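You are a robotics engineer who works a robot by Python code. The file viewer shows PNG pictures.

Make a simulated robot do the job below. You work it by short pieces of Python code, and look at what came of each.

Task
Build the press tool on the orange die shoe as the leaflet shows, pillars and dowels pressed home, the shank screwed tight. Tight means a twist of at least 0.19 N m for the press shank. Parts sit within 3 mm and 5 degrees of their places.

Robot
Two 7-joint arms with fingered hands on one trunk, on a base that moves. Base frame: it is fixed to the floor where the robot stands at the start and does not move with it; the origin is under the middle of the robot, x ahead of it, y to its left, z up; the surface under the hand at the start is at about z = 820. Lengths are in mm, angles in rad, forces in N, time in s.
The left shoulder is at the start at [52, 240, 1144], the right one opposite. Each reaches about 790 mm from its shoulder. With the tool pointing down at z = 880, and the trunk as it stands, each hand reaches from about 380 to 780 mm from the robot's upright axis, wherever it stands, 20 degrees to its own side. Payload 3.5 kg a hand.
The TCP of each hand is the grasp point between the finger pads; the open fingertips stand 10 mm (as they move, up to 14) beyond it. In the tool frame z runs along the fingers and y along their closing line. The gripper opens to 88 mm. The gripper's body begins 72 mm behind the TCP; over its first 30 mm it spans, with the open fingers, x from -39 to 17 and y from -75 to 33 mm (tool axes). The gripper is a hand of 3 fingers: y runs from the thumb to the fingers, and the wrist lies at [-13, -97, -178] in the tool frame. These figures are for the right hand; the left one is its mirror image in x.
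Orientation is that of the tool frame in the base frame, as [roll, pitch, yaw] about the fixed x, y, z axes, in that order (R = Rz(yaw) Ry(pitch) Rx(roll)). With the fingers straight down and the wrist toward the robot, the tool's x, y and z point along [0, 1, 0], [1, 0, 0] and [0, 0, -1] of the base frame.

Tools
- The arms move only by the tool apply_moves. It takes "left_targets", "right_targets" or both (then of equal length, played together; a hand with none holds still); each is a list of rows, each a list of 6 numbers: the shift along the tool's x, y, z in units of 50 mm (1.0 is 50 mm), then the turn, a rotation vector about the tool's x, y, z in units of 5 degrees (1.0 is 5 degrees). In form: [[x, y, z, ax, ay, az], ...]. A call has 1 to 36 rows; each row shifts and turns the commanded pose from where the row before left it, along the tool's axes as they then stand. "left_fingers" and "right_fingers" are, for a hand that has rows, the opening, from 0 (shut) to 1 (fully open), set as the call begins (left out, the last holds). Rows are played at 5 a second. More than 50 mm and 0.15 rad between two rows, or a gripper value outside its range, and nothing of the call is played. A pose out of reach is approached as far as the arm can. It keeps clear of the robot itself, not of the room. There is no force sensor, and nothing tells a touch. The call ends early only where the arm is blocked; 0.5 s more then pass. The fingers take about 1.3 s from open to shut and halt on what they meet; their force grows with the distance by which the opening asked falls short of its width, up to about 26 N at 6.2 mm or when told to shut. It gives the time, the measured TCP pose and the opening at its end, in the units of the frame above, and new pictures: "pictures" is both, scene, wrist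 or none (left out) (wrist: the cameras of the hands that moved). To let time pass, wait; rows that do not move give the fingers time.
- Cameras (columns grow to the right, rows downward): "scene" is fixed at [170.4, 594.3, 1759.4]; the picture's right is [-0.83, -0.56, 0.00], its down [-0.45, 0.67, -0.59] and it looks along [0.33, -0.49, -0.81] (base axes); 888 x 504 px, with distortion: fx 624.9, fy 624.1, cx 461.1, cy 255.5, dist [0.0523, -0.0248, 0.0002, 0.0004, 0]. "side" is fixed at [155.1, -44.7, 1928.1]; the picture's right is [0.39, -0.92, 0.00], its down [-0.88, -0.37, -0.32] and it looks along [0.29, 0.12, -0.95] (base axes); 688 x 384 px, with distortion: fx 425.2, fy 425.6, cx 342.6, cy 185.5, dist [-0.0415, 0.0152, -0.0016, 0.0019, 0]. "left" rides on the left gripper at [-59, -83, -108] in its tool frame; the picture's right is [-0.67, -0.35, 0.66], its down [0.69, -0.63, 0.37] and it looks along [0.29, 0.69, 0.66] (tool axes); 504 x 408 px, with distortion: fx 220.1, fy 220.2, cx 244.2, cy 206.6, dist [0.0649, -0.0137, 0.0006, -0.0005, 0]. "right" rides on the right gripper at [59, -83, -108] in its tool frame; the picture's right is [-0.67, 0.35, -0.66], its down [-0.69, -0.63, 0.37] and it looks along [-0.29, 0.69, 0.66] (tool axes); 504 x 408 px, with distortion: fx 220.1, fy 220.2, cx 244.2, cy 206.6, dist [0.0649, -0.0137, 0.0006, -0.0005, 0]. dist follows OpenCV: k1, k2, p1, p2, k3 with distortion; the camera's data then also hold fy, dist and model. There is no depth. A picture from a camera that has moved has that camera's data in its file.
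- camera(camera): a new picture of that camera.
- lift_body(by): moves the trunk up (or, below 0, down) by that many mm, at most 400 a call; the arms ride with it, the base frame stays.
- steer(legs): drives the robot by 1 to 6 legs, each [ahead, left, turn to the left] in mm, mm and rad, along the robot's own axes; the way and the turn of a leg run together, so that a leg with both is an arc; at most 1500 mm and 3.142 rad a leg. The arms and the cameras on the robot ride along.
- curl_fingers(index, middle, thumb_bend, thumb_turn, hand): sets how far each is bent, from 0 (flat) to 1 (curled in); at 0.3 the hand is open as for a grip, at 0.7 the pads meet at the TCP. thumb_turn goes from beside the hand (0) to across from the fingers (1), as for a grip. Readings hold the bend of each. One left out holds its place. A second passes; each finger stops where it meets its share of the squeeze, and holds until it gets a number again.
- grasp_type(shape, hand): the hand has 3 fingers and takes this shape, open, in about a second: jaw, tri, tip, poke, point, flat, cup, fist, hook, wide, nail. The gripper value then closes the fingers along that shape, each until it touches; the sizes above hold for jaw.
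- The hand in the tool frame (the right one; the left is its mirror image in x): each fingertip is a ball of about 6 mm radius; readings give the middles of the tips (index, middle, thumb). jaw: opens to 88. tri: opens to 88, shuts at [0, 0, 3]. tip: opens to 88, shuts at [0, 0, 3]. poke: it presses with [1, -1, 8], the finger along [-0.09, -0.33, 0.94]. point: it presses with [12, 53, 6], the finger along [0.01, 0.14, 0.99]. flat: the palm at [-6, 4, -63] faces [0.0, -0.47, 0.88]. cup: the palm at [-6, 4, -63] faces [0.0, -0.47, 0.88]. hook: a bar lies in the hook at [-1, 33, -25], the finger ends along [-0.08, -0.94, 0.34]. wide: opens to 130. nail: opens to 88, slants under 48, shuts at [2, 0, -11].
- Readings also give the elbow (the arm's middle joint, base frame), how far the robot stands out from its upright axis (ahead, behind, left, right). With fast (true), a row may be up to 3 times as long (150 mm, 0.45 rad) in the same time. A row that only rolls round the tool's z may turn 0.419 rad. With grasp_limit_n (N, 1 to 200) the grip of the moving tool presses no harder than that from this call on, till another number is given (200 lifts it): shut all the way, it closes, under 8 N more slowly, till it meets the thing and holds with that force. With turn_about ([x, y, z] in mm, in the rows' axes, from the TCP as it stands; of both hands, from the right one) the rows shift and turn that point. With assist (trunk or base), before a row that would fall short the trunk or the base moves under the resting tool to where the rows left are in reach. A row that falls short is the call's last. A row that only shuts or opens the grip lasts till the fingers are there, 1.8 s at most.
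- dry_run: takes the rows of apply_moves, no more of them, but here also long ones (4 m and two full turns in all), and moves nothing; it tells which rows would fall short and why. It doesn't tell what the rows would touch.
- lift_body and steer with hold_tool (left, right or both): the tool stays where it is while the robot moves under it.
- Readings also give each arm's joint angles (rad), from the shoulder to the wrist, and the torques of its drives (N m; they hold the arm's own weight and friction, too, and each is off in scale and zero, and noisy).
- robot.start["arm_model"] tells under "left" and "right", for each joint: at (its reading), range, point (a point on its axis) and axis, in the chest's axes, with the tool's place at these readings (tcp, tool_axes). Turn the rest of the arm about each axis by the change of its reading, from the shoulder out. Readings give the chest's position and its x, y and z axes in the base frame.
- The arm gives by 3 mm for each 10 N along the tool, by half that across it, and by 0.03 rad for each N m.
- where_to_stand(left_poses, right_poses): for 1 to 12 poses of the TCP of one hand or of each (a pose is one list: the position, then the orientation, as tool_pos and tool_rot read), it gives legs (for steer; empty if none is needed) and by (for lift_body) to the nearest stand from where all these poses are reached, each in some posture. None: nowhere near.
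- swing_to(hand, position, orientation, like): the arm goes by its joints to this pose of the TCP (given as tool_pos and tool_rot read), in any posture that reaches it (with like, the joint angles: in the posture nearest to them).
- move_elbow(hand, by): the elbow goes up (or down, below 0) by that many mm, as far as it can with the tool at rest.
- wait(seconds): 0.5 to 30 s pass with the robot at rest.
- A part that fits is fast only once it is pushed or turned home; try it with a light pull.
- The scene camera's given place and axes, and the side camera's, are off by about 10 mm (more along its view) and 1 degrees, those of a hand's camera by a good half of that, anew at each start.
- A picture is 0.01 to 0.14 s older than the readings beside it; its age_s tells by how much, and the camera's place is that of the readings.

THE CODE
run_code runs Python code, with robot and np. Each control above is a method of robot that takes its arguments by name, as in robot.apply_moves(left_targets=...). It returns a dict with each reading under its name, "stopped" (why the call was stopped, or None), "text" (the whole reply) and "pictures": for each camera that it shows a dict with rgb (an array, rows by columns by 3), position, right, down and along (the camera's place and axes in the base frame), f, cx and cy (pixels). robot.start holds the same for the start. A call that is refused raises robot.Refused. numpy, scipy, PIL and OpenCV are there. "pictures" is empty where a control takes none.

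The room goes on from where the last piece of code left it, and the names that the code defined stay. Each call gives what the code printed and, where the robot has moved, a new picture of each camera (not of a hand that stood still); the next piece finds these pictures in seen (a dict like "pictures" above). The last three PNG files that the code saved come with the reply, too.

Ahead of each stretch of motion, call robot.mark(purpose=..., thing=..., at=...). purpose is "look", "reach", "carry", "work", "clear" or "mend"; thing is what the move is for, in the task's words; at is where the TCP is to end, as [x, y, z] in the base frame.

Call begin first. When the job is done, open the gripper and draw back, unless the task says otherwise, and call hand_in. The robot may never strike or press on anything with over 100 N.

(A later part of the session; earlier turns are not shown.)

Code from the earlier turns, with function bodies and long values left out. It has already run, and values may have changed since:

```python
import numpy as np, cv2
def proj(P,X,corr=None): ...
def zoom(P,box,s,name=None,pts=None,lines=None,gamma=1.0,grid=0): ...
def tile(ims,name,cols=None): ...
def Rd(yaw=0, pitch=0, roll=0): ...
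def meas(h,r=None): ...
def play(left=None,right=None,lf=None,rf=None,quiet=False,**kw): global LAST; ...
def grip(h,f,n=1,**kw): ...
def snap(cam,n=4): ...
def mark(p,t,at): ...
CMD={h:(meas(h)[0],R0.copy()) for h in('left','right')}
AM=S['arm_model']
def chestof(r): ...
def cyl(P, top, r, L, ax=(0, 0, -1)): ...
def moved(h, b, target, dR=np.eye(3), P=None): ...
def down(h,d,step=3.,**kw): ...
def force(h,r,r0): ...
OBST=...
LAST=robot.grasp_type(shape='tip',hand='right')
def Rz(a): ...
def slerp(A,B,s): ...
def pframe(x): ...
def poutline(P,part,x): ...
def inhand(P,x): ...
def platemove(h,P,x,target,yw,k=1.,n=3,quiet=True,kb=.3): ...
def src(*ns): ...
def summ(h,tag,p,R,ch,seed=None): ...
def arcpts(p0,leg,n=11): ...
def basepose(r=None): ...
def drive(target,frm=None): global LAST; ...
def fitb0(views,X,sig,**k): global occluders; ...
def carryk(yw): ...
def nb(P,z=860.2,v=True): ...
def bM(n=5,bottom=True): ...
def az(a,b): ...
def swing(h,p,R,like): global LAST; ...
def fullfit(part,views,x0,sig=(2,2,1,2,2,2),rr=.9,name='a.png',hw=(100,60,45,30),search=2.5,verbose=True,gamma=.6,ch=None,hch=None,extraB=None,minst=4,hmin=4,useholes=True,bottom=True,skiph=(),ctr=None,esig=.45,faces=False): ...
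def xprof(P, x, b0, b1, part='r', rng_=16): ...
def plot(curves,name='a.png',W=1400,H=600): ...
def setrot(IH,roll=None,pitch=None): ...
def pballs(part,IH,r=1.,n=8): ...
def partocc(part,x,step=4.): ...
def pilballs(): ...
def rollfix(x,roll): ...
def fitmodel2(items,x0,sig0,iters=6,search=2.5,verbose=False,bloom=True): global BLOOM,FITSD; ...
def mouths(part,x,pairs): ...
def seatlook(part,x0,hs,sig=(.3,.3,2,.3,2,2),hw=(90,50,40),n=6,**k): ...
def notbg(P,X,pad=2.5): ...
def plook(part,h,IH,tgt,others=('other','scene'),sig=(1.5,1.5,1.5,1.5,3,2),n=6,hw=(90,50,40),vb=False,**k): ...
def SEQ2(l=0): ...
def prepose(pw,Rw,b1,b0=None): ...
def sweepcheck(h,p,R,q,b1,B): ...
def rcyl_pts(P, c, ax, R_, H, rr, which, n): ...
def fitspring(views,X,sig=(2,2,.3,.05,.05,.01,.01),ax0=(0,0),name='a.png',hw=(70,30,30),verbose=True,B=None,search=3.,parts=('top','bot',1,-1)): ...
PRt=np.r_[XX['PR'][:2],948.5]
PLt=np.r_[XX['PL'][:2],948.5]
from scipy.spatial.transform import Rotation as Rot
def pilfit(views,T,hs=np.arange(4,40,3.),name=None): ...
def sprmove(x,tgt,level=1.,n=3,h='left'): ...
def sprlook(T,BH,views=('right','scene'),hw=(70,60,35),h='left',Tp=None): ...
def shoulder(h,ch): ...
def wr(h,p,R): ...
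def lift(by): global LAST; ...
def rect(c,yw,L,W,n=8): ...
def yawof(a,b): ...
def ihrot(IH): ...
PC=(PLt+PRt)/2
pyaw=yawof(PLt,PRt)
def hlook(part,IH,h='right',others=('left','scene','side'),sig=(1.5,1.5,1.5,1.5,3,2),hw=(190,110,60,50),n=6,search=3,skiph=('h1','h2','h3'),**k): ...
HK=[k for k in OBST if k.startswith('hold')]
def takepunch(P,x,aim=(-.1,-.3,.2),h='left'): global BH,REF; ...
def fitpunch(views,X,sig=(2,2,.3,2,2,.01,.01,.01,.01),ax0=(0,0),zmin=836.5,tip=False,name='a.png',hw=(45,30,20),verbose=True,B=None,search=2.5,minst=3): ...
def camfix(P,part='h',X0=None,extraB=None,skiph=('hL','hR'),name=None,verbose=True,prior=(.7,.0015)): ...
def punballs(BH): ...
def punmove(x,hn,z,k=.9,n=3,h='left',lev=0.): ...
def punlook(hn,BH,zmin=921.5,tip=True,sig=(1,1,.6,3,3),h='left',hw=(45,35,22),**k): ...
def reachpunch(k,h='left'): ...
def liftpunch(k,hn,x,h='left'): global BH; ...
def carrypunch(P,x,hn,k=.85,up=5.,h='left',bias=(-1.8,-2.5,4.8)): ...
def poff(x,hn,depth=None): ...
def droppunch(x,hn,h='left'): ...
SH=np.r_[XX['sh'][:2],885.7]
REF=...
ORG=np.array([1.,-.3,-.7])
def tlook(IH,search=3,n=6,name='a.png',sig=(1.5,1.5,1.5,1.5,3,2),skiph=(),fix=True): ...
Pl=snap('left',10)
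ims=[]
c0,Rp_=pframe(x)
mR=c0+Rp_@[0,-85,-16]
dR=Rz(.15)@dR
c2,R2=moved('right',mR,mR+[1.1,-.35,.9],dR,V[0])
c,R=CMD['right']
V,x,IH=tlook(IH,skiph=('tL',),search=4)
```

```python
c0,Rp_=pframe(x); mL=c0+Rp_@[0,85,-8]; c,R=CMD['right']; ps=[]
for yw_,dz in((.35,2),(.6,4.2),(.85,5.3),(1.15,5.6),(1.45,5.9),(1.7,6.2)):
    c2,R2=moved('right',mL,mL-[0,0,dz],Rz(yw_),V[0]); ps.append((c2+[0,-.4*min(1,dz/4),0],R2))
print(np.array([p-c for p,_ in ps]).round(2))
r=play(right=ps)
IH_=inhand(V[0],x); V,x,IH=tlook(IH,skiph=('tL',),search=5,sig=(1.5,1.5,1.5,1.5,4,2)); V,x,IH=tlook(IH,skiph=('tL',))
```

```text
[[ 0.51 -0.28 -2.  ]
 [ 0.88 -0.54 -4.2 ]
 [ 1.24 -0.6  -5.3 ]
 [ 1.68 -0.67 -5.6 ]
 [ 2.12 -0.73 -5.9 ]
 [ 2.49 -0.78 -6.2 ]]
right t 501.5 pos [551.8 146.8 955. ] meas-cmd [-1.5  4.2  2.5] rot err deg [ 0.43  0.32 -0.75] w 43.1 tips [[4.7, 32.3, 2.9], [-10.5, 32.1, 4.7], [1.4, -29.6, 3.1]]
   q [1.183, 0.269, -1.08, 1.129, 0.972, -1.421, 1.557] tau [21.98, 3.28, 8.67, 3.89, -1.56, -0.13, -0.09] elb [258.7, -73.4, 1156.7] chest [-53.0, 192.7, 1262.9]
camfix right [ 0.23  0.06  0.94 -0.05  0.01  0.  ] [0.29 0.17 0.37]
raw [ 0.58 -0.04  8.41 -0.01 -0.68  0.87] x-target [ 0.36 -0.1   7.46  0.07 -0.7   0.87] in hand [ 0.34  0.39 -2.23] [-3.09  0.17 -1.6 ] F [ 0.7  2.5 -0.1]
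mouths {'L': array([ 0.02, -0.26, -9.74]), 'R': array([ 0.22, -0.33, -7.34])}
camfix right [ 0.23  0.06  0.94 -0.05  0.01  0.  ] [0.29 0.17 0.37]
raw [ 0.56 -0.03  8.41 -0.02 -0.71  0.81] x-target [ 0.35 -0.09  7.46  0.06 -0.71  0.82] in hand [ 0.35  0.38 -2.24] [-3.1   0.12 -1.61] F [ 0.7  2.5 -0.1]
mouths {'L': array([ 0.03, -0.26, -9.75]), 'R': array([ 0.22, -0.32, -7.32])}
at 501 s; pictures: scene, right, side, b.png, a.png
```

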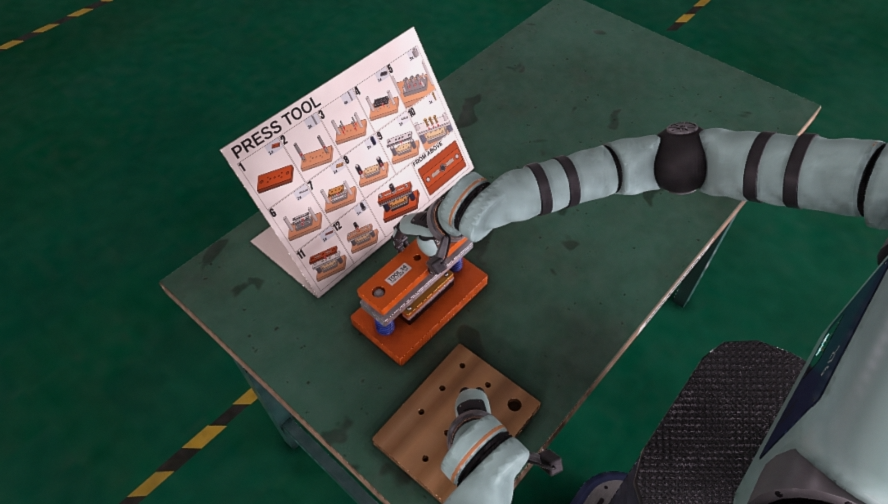

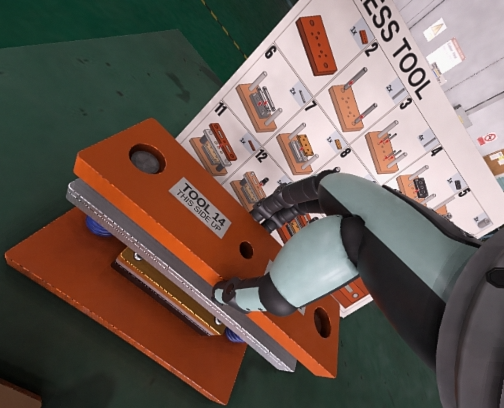

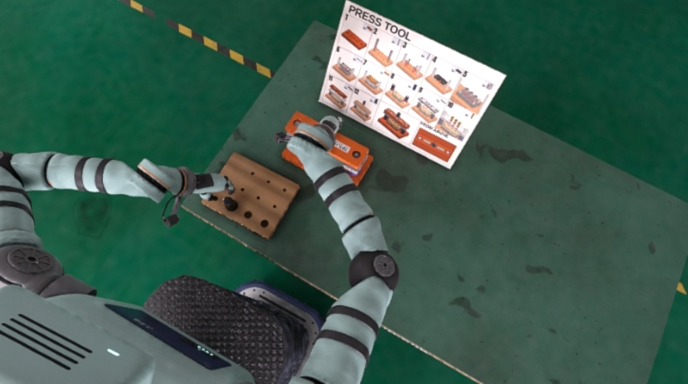

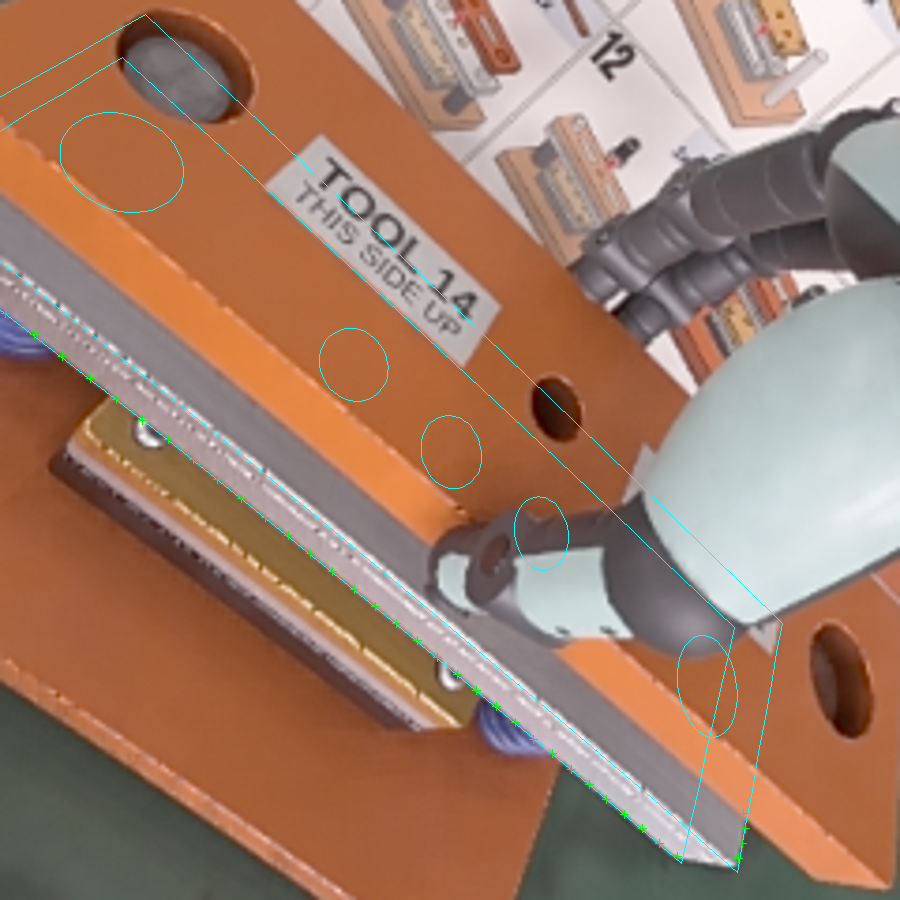

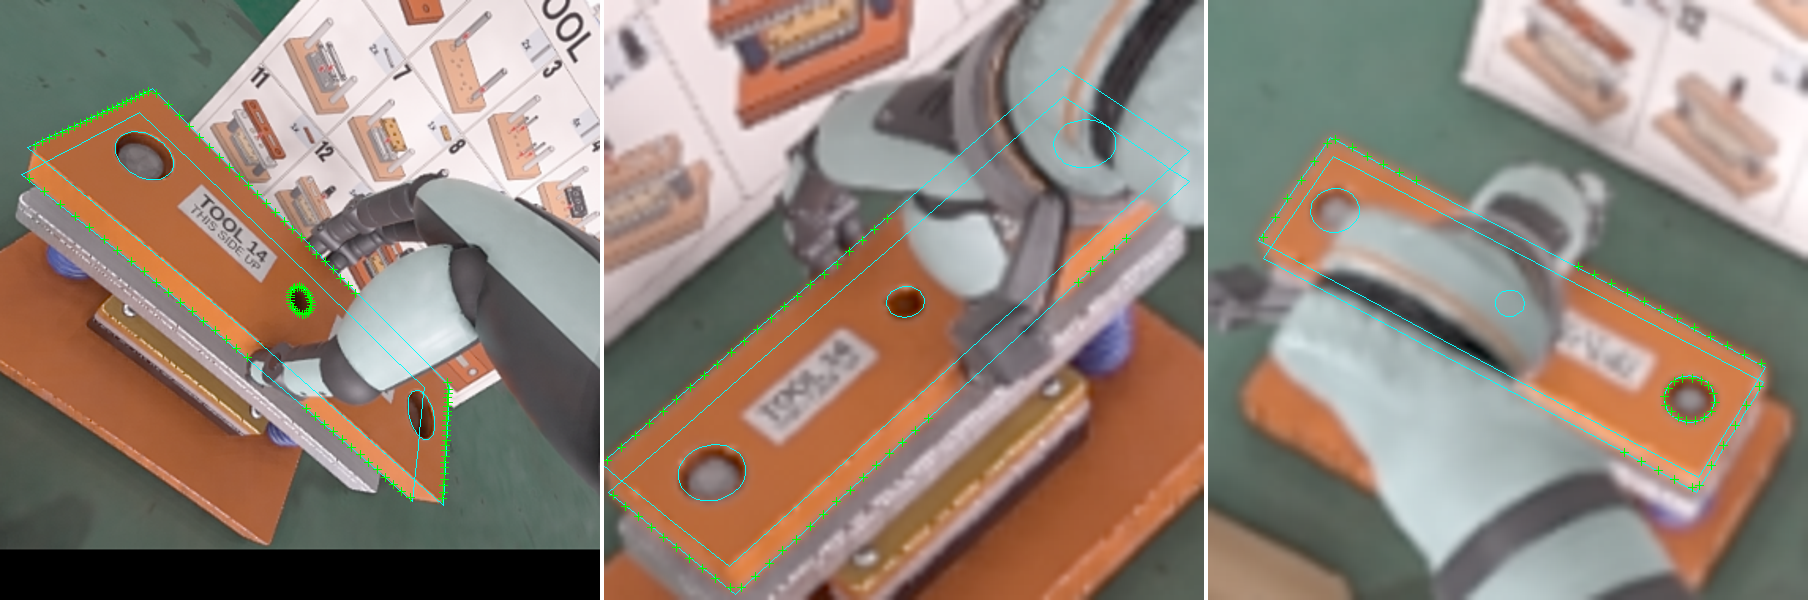

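```python
mark('carry','top plate',[551.8,146.8,935])
r=platemove('right',V[0],x,np.r_[PC[:2]+[0.2,-0.1],x[2]-10],pyaw,k=0.8,n=3)
print(meas('right')[0].round(1),force('right',LAST,REF))
V,x,IH=tlook(IH,skiph=('tL','tR'))
```

```text
[552.1 146.6 945.1] [0.4 1.2 1. ]
camfix right [-0.03 -0.33  0.38 -0.05  0.01  0.  ] [0.3  0.21 0.39]
raw [ 0.23 -0.2  -1.22  0.09  0.14  0.12] x-target [ 0.26  0.13 -1.61  0.16  0.13  0.11] in hand [ 0.09  0.28 -2.21] [-2.88  0.08 -1.52] F [0.4 1.2 1. ]
mouths {'L': array([  0.  ,   0.23, -17.44]), 'R': array([  0.47,   0.11, -17.78])}
at 502 s; pictures: scene, right, side, b.png, a.png
```

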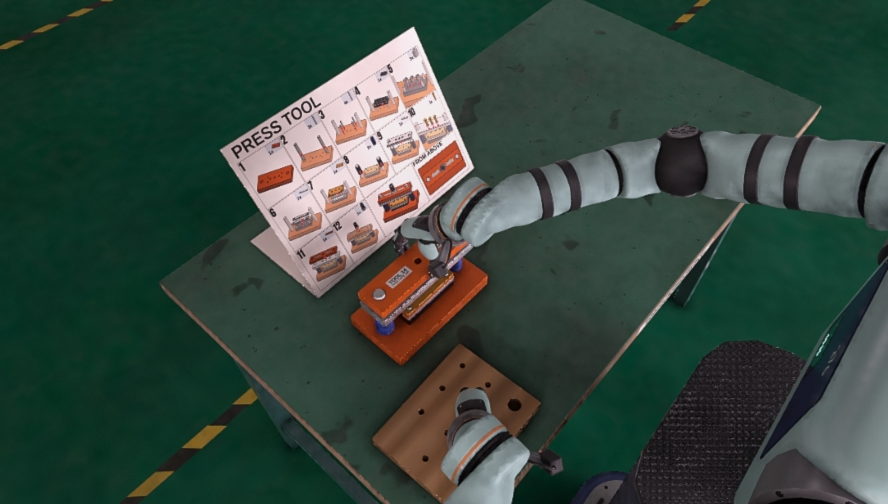

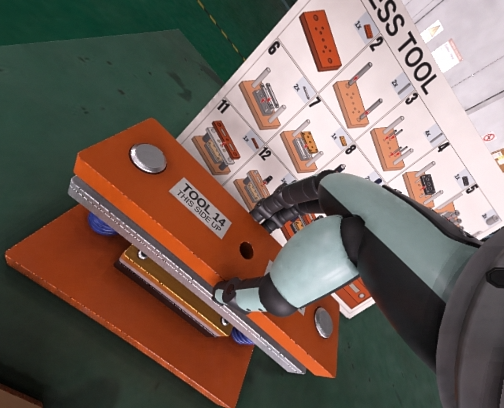

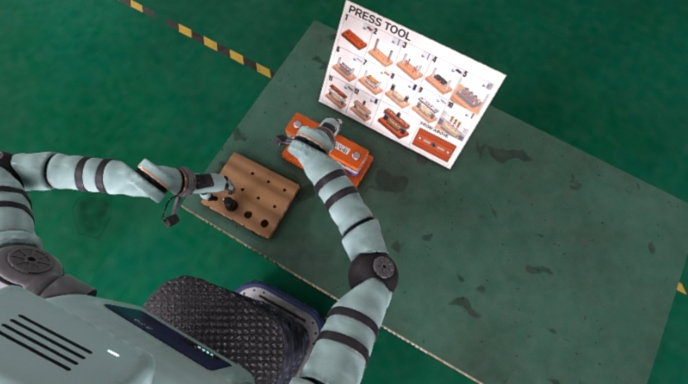

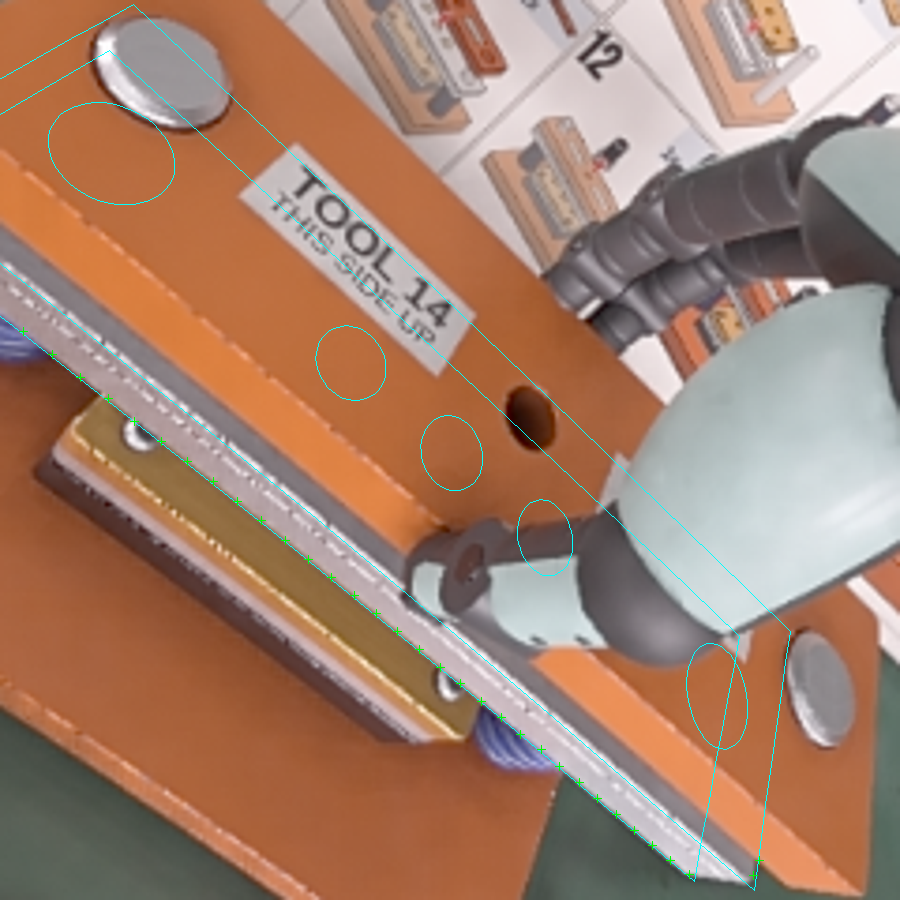

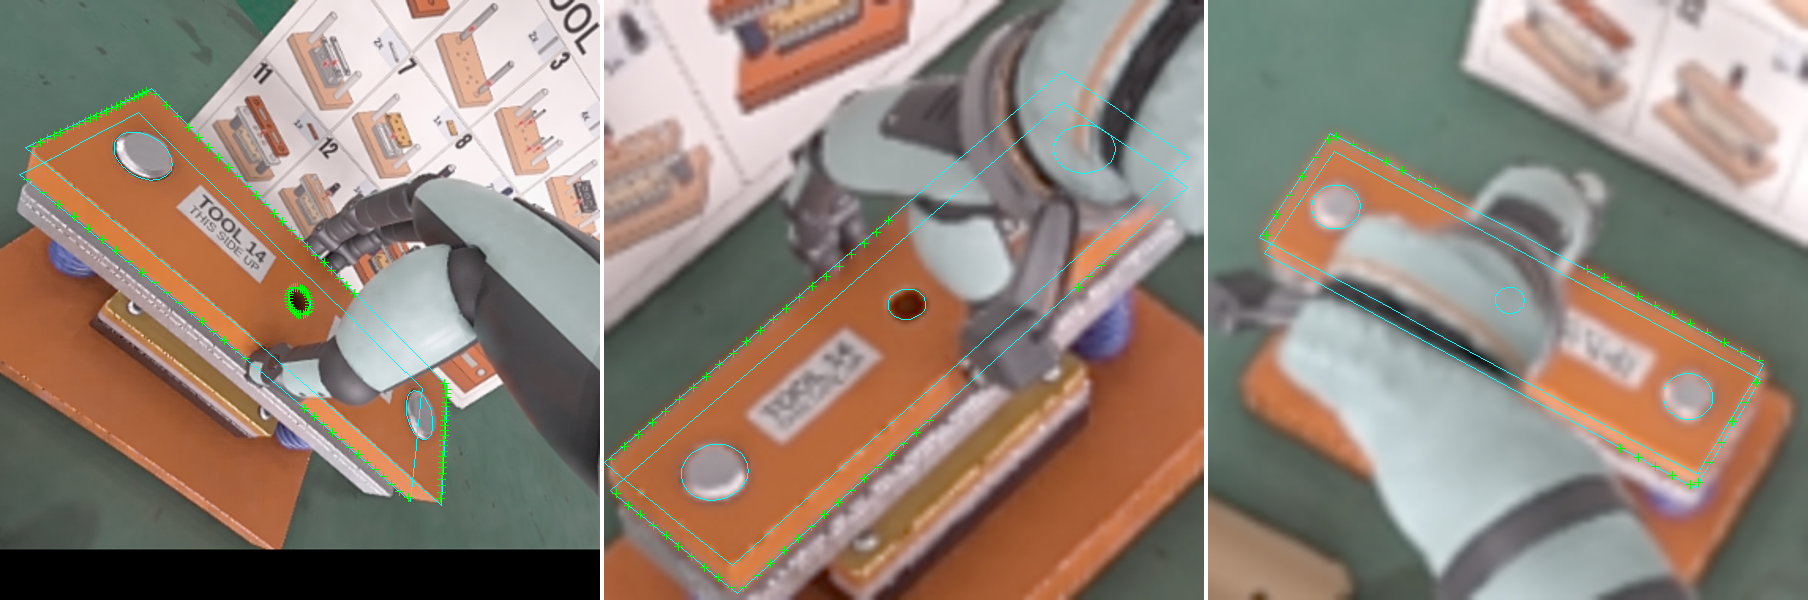

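```python
r=down('right',13.5,step=4.5,quiet=True)
print(meas('right')[0].round(1),force('right',LAST,REF))
V,x,IH=tlook(IH,skiph=('tL','tR'))
```

```text
[551.2 146.6 934. ] [2.5 3.5 7.1]
camfix right [ 1.66  0.05  0.8  -0.03  0.02 -0.  ] [0.37 0.33 0.7 ]
raw [ 1.19 -0.63 -8.83 -0.02 -0.13 -0.2 ] x-target [-0.47 -0.62 -9.64  0.01 -0.19 -0.21] in hand [ 0.71  0.39 -2.68] [-3.2  -0.09 -1.59] F [2.5 3.5 7.1]
mouths {'L': array([ -0.42,  -0.64, -25.87]), 'R': array([ -0.39,  -0.7 , -25.41])}
at 503 s; pictures: scene, right, side, b.png, a.png
```

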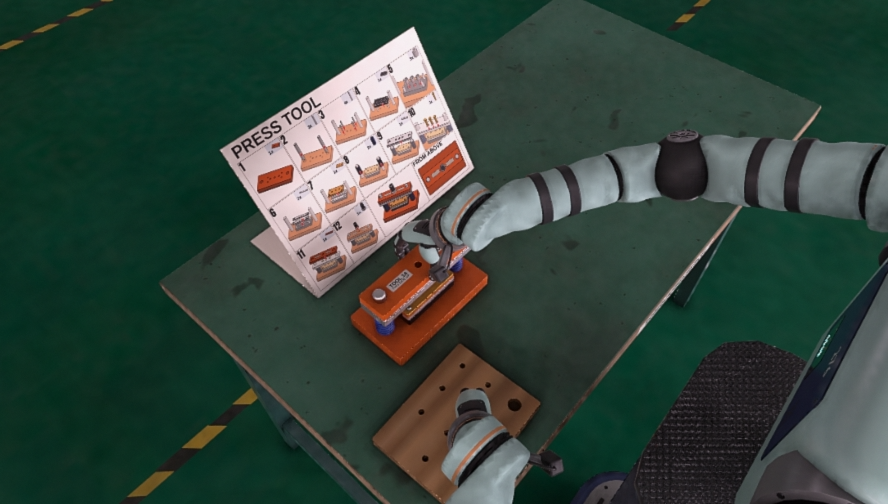

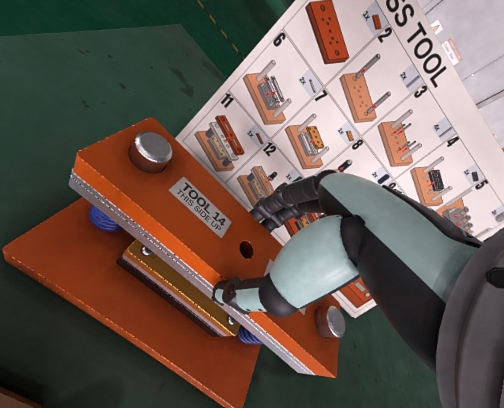

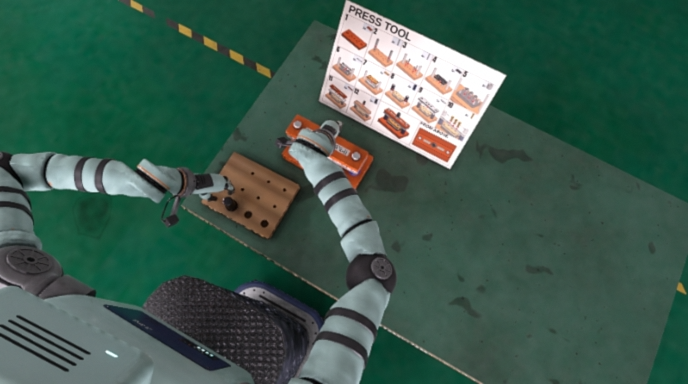

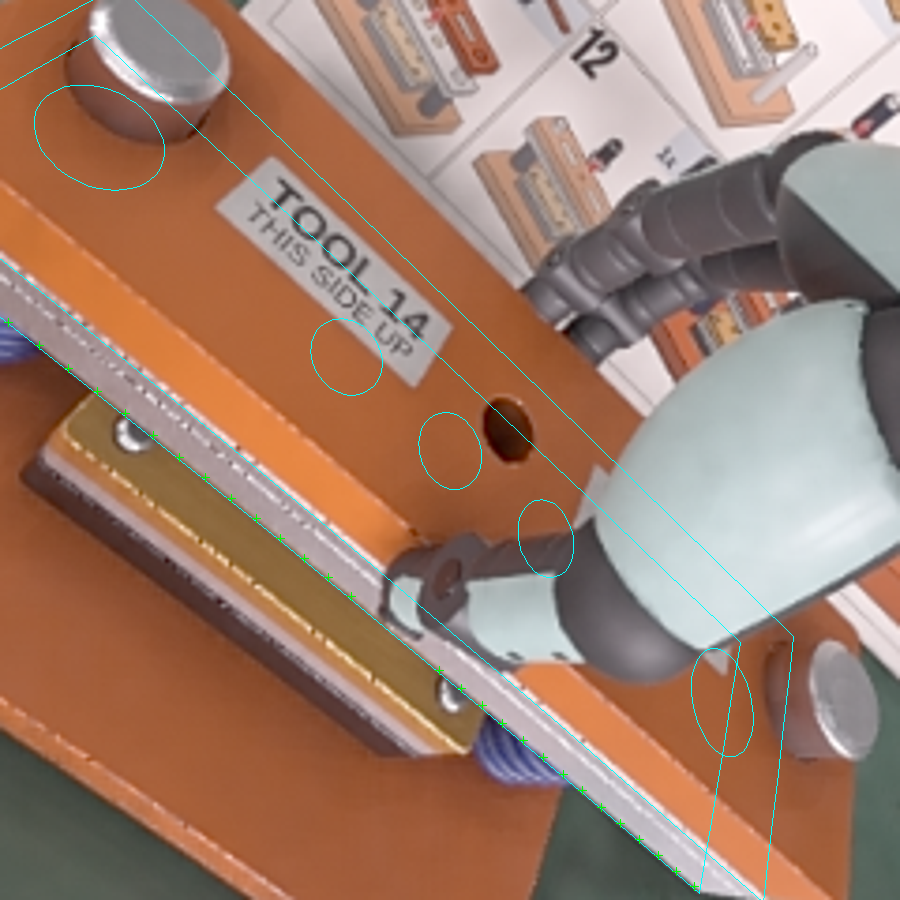

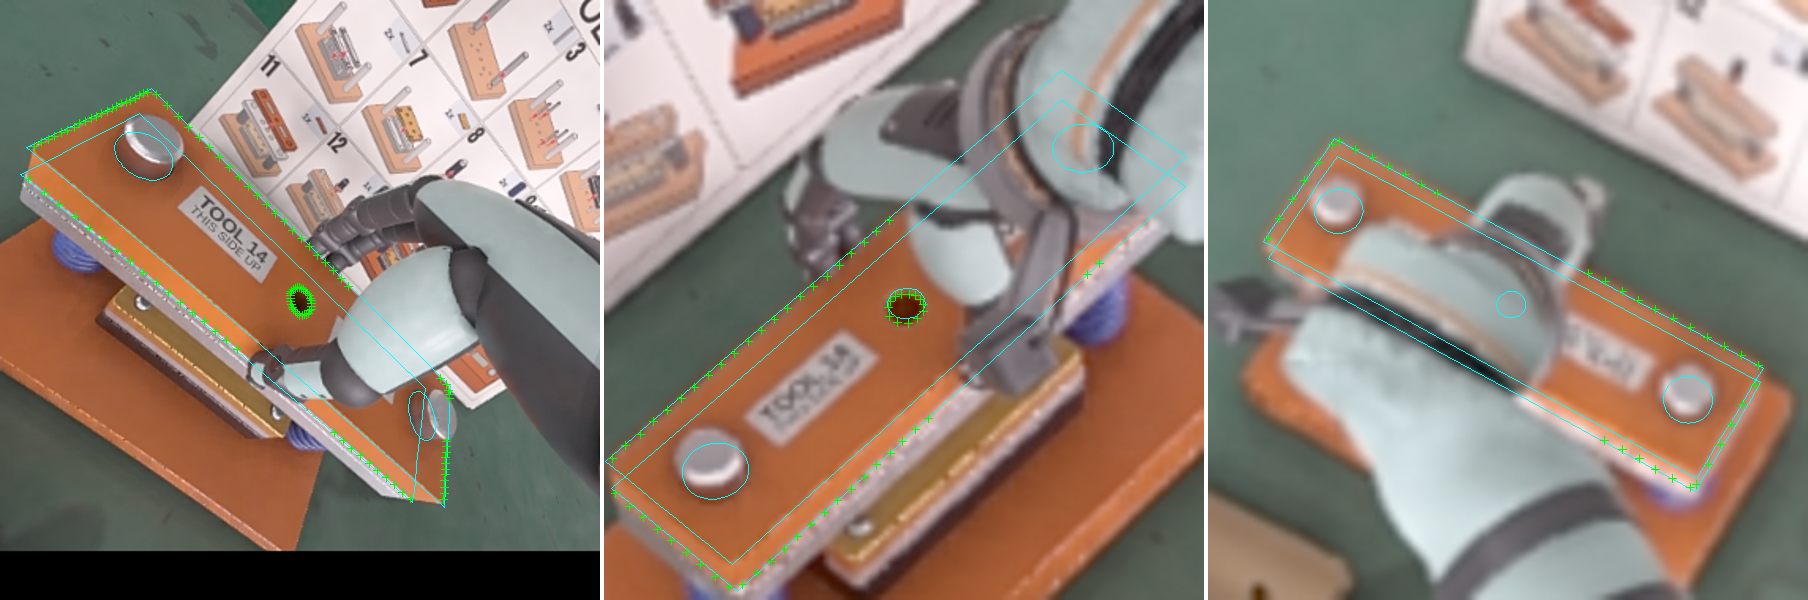

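```python
mark('clear','top plate',[551.2,146.6,934])
r=grip('right',.85,1)
print(meas('right')[0].round(1),LAST['right_opening'] if 'right_opening' in LAST else [k for k in LAST.keys()])
P=snap('right',6); V=[P,snap('scene',6),snap('side',6)]
x=fullfit('t',V,np.r_[PC[:2],937,pyaw,0,0],sig=(1,1,2,1,1,1),hw=(190,60,50),verbose=False,search=2,skiph=('tL','tR'),ch=ORG,minst=3,name='a.png')
print(x.round(2))
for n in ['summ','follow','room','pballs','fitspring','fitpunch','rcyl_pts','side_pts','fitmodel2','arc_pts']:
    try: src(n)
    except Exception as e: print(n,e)
```

```text
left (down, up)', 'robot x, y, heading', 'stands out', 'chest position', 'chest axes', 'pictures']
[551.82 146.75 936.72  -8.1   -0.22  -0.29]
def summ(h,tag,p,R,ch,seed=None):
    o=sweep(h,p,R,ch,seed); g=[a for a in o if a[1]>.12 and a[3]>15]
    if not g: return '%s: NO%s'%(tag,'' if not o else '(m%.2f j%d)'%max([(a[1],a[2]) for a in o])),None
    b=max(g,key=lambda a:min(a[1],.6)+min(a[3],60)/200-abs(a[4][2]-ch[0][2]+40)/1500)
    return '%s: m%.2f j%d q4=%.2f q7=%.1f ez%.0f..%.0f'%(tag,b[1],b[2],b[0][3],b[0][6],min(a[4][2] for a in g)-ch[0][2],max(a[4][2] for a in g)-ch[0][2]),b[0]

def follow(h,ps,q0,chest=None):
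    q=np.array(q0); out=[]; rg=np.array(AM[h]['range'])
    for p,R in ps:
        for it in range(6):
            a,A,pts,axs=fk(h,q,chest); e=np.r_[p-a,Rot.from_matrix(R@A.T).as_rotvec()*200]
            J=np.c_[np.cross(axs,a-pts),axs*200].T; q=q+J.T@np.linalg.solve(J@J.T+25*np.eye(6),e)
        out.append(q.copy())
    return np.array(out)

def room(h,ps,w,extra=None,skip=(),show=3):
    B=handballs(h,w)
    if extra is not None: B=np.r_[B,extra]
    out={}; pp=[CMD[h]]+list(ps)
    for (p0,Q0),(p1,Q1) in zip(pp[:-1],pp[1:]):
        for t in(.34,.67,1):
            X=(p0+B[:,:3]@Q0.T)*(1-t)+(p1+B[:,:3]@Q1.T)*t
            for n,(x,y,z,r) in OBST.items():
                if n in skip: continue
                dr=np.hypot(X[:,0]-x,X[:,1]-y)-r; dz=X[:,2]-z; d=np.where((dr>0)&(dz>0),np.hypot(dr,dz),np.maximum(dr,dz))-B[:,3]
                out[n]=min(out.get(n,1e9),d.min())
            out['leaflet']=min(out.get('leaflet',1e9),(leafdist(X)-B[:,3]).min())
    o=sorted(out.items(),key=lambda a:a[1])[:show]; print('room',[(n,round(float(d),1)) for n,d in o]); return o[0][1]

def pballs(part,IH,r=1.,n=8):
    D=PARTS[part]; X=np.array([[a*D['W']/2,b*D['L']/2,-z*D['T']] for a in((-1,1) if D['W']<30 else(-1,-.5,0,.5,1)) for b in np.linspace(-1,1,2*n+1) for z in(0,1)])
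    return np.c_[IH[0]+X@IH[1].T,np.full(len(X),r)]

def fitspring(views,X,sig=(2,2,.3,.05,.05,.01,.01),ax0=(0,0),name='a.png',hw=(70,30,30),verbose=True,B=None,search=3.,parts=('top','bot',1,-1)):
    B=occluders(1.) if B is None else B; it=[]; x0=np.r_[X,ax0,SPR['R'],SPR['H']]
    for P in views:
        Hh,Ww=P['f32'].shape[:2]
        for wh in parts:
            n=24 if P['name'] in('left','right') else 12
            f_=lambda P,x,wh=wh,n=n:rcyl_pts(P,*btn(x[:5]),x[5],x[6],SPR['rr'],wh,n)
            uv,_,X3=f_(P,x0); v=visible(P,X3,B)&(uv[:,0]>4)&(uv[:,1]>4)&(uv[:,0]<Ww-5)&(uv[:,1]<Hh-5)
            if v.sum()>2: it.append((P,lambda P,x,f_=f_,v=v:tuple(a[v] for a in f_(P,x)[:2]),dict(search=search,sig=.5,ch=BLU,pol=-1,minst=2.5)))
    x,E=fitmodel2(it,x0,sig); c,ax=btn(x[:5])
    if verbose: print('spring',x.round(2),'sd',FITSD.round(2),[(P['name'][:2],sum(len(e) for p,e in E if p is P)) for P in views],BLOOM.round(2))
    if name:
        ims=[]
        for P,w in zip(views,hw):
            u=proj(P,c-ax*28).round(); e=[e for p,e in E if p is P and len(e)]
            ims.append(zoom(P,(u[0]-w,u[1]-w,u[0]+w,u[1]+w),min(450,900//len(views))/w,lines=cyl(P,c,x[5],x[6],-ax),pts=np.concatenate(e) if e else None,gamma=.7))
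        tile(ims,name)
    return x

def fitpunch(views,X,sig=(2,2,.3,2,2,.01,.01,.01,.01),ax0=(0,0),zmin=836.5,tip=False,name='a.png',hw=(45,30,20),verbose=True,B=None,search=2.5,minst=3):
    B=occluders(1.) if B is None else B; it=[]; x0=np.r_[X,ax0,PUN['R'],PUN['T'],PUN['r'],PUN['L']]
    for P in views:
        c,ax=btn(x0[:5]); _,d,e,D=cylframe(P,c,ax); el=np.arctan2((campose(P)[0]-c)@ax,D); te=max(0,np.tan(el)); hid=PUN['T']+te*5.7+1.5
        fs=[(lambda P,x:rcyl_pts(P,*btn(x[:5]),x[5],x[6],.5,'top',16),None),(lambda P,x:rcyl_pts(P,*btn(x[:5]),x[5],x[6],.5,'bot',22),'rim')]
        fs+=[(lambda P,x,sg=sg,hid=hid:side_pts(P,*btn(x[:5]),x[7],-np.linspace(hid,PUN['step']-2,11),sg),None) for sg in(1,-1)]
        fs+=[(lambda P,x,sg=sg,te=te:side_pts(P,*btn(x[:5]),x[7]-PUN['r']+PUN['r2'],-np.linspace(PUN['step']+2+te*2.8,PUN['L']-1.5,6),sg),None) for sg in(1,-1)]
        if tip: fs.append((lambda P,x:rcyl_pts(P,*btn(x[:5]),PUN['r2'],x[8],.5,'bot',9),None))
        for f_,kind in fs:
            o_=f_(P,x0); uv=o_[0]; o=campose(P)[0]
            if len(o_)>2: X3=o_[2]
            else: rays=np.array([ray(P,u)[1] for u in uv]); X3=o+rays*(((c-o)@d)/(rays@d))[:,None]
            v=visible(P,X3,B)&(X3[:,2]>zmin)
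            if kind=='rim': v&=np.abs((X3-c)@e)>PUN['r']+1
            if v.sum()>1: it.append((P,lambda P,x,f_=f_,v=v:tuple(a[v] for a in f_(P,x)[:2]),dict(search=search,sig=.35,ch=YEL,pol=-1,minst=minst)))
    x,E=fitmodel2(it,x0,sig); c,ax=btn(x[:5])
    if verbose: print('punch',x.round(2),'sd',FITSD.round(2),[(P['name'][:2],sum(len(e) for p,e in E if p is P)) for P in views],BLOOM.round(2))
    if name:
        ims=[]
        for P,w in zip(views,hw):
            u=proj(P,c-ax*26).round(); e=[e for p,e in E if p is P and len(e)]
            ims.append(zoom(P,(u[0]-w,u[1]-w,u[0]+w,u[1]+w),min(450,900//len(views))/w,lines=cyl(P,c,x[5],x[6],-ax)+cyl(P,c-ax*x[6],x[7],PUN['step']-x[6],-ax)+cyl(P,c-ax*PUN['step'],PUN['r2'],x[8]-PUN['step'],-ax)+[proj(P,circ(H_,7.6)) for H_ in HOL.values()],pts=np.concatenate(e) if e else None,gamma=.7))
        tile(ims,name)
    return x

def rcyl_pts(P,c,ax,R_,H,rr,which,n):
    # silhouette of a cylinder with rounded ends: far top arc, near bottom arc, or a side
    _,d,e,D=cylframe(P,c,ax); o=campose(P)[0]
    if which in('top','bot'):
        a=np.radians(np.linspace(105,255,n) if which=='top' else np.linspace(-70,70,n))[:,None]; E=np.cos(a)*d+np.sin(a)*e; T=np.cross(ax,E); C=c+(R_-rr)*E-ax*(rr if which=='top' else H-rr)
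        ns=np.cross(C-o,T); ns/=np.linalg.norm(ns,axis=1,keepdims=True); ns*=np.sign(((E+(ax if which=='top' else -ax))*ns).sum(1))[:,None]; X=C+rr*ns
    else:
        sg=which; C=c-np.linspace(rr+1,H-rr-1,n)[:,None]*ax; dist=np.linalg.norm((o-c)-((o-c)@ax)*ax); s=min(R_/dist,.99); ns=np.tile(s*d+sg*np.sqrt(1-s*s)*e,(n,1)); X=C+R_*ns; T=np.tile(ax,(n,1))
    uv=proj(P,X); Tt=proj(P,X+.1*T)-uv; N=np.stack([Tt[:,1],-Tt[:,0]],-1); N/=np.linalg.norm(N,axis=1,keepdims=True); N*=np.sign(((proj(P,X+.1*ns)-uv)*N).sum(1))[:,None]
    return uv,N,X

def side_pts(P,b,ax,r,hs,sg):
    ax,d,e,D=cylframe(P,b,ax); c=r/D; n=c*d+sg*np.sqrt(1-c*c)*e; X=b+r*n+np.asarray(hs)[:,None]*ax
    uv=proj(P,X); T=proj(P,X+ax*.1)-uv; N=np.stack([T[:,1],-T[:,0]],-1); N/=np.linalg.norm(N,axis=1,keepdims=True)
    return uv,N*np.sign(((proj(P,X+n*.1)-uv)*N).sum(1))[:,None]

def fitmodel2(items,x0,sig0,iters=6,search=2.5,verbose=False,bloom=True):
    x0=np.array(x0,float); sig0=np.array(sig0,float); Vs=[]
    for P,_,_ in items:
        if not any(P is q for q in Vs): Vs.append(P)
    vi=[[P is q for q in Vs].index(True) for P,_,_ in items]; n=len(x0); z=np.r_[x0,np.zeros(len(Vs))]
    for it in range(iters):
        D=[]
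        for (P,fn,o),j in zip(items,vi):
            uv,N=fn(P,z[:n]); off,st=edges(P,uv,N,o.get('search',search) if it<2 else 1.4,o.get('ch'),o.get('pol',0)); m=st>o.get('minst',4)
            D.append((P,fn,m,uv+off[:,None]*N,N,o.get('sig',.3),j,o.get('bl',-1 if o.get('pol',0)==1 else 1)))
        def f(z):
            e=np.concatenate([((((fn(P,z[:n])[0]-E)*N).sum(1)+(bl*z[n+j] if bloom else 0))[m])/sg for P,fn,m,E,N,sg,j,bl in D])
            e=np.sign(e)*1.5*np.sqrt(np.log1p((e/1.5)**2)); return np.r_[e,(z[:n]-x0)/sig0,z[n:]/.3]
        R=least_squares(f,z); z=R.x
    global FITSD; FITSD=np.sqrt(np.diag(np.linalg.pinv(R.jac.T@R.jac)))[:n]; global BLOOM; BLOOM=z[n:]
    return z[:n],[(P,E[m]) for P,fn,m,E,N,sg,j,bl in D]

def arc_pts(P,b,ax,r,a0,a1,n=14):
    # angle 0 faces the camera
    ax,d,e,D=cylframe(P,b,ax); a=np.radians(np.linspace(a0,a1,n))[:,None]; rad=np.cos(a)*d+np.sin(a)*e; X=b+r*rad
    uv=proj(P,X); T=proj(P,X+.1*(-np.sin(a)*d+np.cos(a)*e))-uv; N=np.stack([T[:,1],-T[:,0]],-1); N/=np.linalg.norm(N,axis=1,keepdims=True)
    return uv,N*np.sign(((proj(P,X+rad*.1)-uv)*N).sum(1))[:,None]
at 506 s; pictures: scene, right, side, a.png
```

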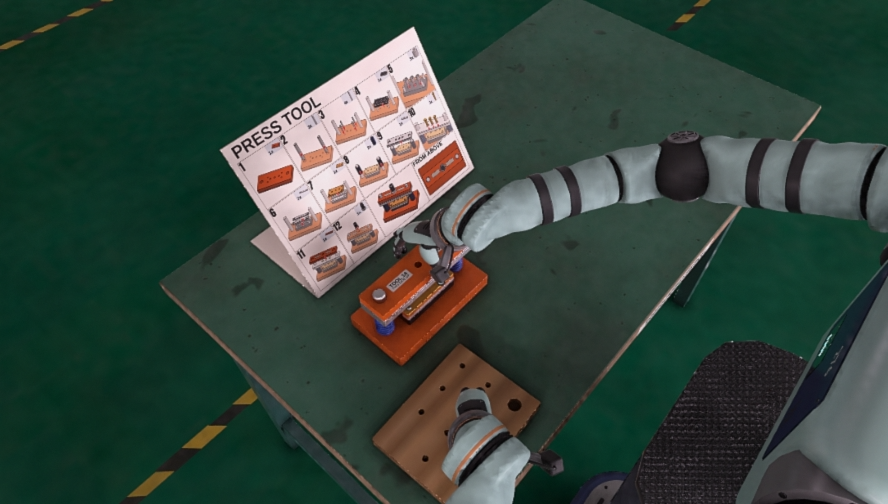

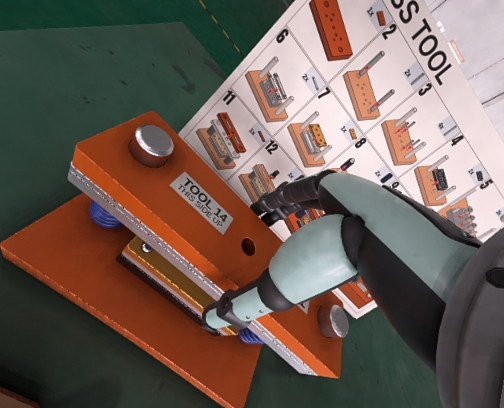

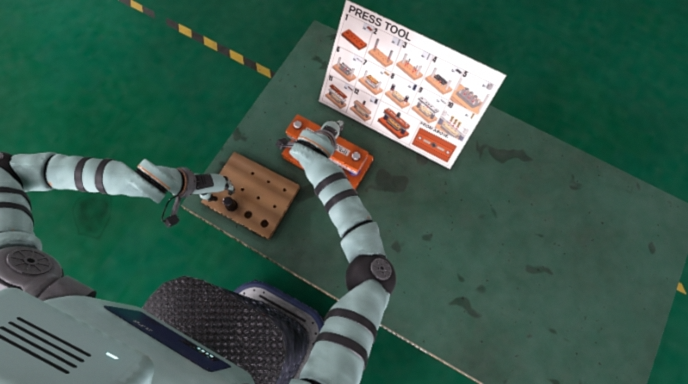

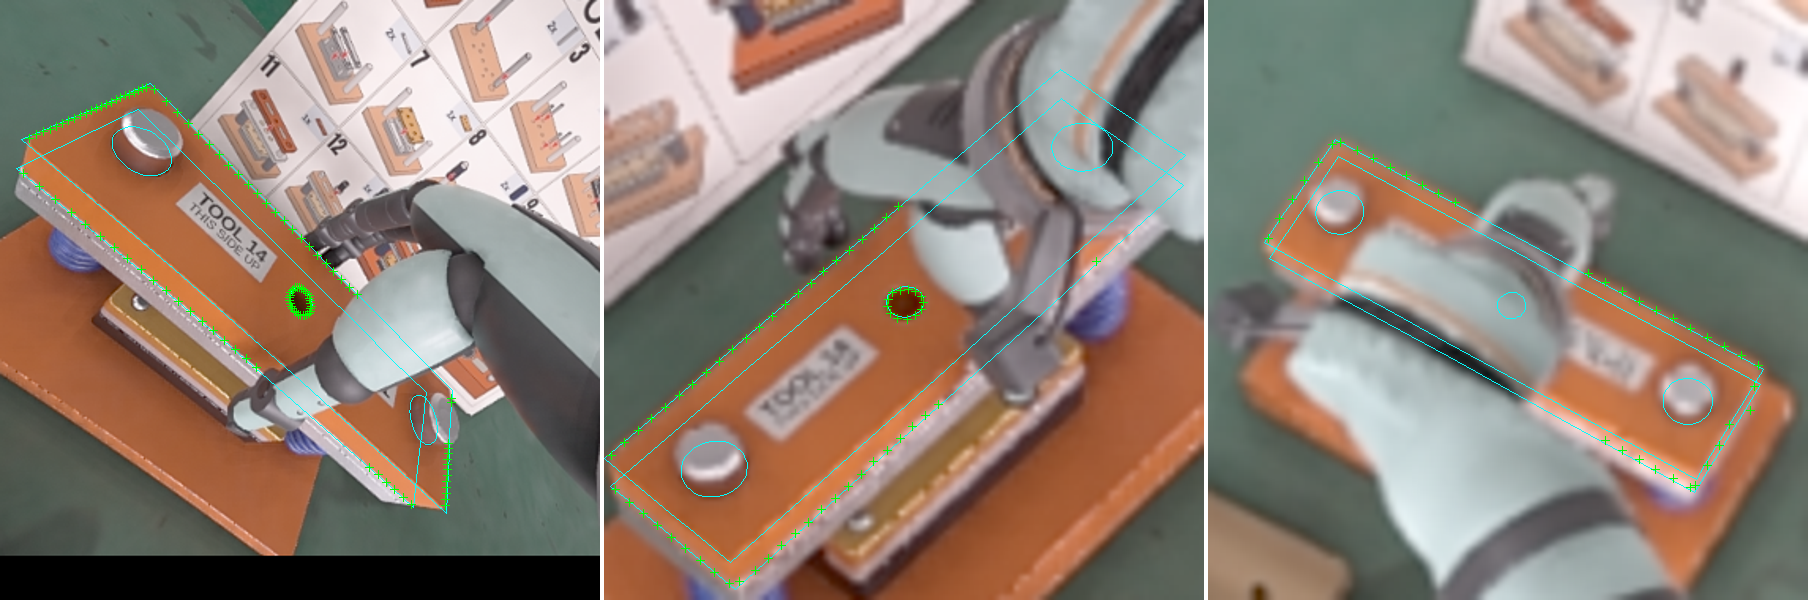

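```python
XT=x.copy()
for k in HK: OBST[k]=(OBST[k][0],OBST[k][1],937.3,OBST[k][3])
PL_=snap('left',8); SVn=[PL_,V[1],V[2]]
ims=[]
for P_,w in zip(SVn,(70,30,25)):
    u=proj(P_,SH-[0,0,25]).round(); ims.append(zoom(P_,(u[0]-w,u[1]-w,u[0]+w,u[1]+w),300/w,gamma=.55))
tile(ims,'a.png')
print(np.round(AM['left']['range'],2).tolist()); print(np.round(LAST['left_joint angles'],2), np.round(LAST['right_joint angles'],2))
ch=chestof(LAST)
for h in ('left','right'):
    print(h)
    for yw in range(-180,181,20):
        s,q=summ(h,str(yw),np.r_[PC[:2],962.],Rd(yw),ch); print('  ',s, None if q is None else q.round(2))
```

```text
[[-1.15, 2.97], [-0.4, 2.57], [-2.57, 2.57], [0.03, 2.51], [-2.86, 2.86], [-2.86, 2.86], [-3.0, 3.0]]
[ 0.52  1.15 -0.92  2.3   0.96 -1.09  0.89] [ 1.15  0.25 -1.1   1.09  0.91 -1.34  1.53]
left
   -180: NO None
   -160: NO None
   -140: NO None
   -120: NO None
   -100: NO None
   -80: m0.65 j5 q4=0.73 q7=-0.6 ez-132..-25 [ 1.33  0.37 -1.27  0.73  2.21 -1.07 -0.62]
   -60: m0.89 j2 q4=1.02 q7=-0.1 ez-171..27 [ 1.39  0.49 -1.5   1.02  1.92 -0.74 -0.05]
   -40: m0.91 j2 q4=1.17 q7=0.7 ez-191..64 [ 1.38  0.51 -1.49  1.17  1.42 -0.79  0.73]
   -20: m0.87 j2 q4=1.22 q7=1.3 ez-197..73 [ 1.4   0.47 -1.49  1.22  1.2  -1.02  1.34]
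   0: m0.78 j2 q4=1.17 q7=1.8 ez-191..71 [ 1.4   0.38 -1.48  1.17  1.2  -1.31  1.78]
   20: m0.66 j2 q4=1.02 q7=2.1 ez-172..51 [ 1.45  0.26 -1.51  1.02  1.33 -1.54  2.14]
   40: m0.50 j2 q4=0.74 q7=2.4 ez-132..17 [ 1.49  0.1  -1.53  0.74  1.5  -1.72  2.39]
   60: NO None
   80: NO None
   100: NO None
   120: NO None
   140: NO None
   160: NO None
   180: NO None
right
   -180: NO None
   -160: NO None
   -140: NO None
   -120: NO None
   -100: NO None
   -80: NO None
   -60: NO None
   -40: m0.47 j2 q4=0.76 q7=-1.8 ez-43..20 [ 1.61  0.07 -1.8   0.76 -2.34  1.46 -1.76]
   -20: NO(m-0.73 j7) None
   0: NO(m-0.47 j5) None
   20: NO(m-0.15 j5) None
   40: m0.26 j5 q4=1.02 q7=2.7 ez-147..-110 [ 1.06  0.23 -0.72  1.02 -2.6   1.21  2.73]
   60: m0.72 j7 q4=0.81 q7=2.3 ez-136..-4 [ 1.42  0.36 -1.5   0.81 -1.35  0.83  2.28]
   80: NO None
   100: NO None
   120: NO None
   140: NO None
   160: NO None
   180: NO None
at 506 s; pictures: a.png
```

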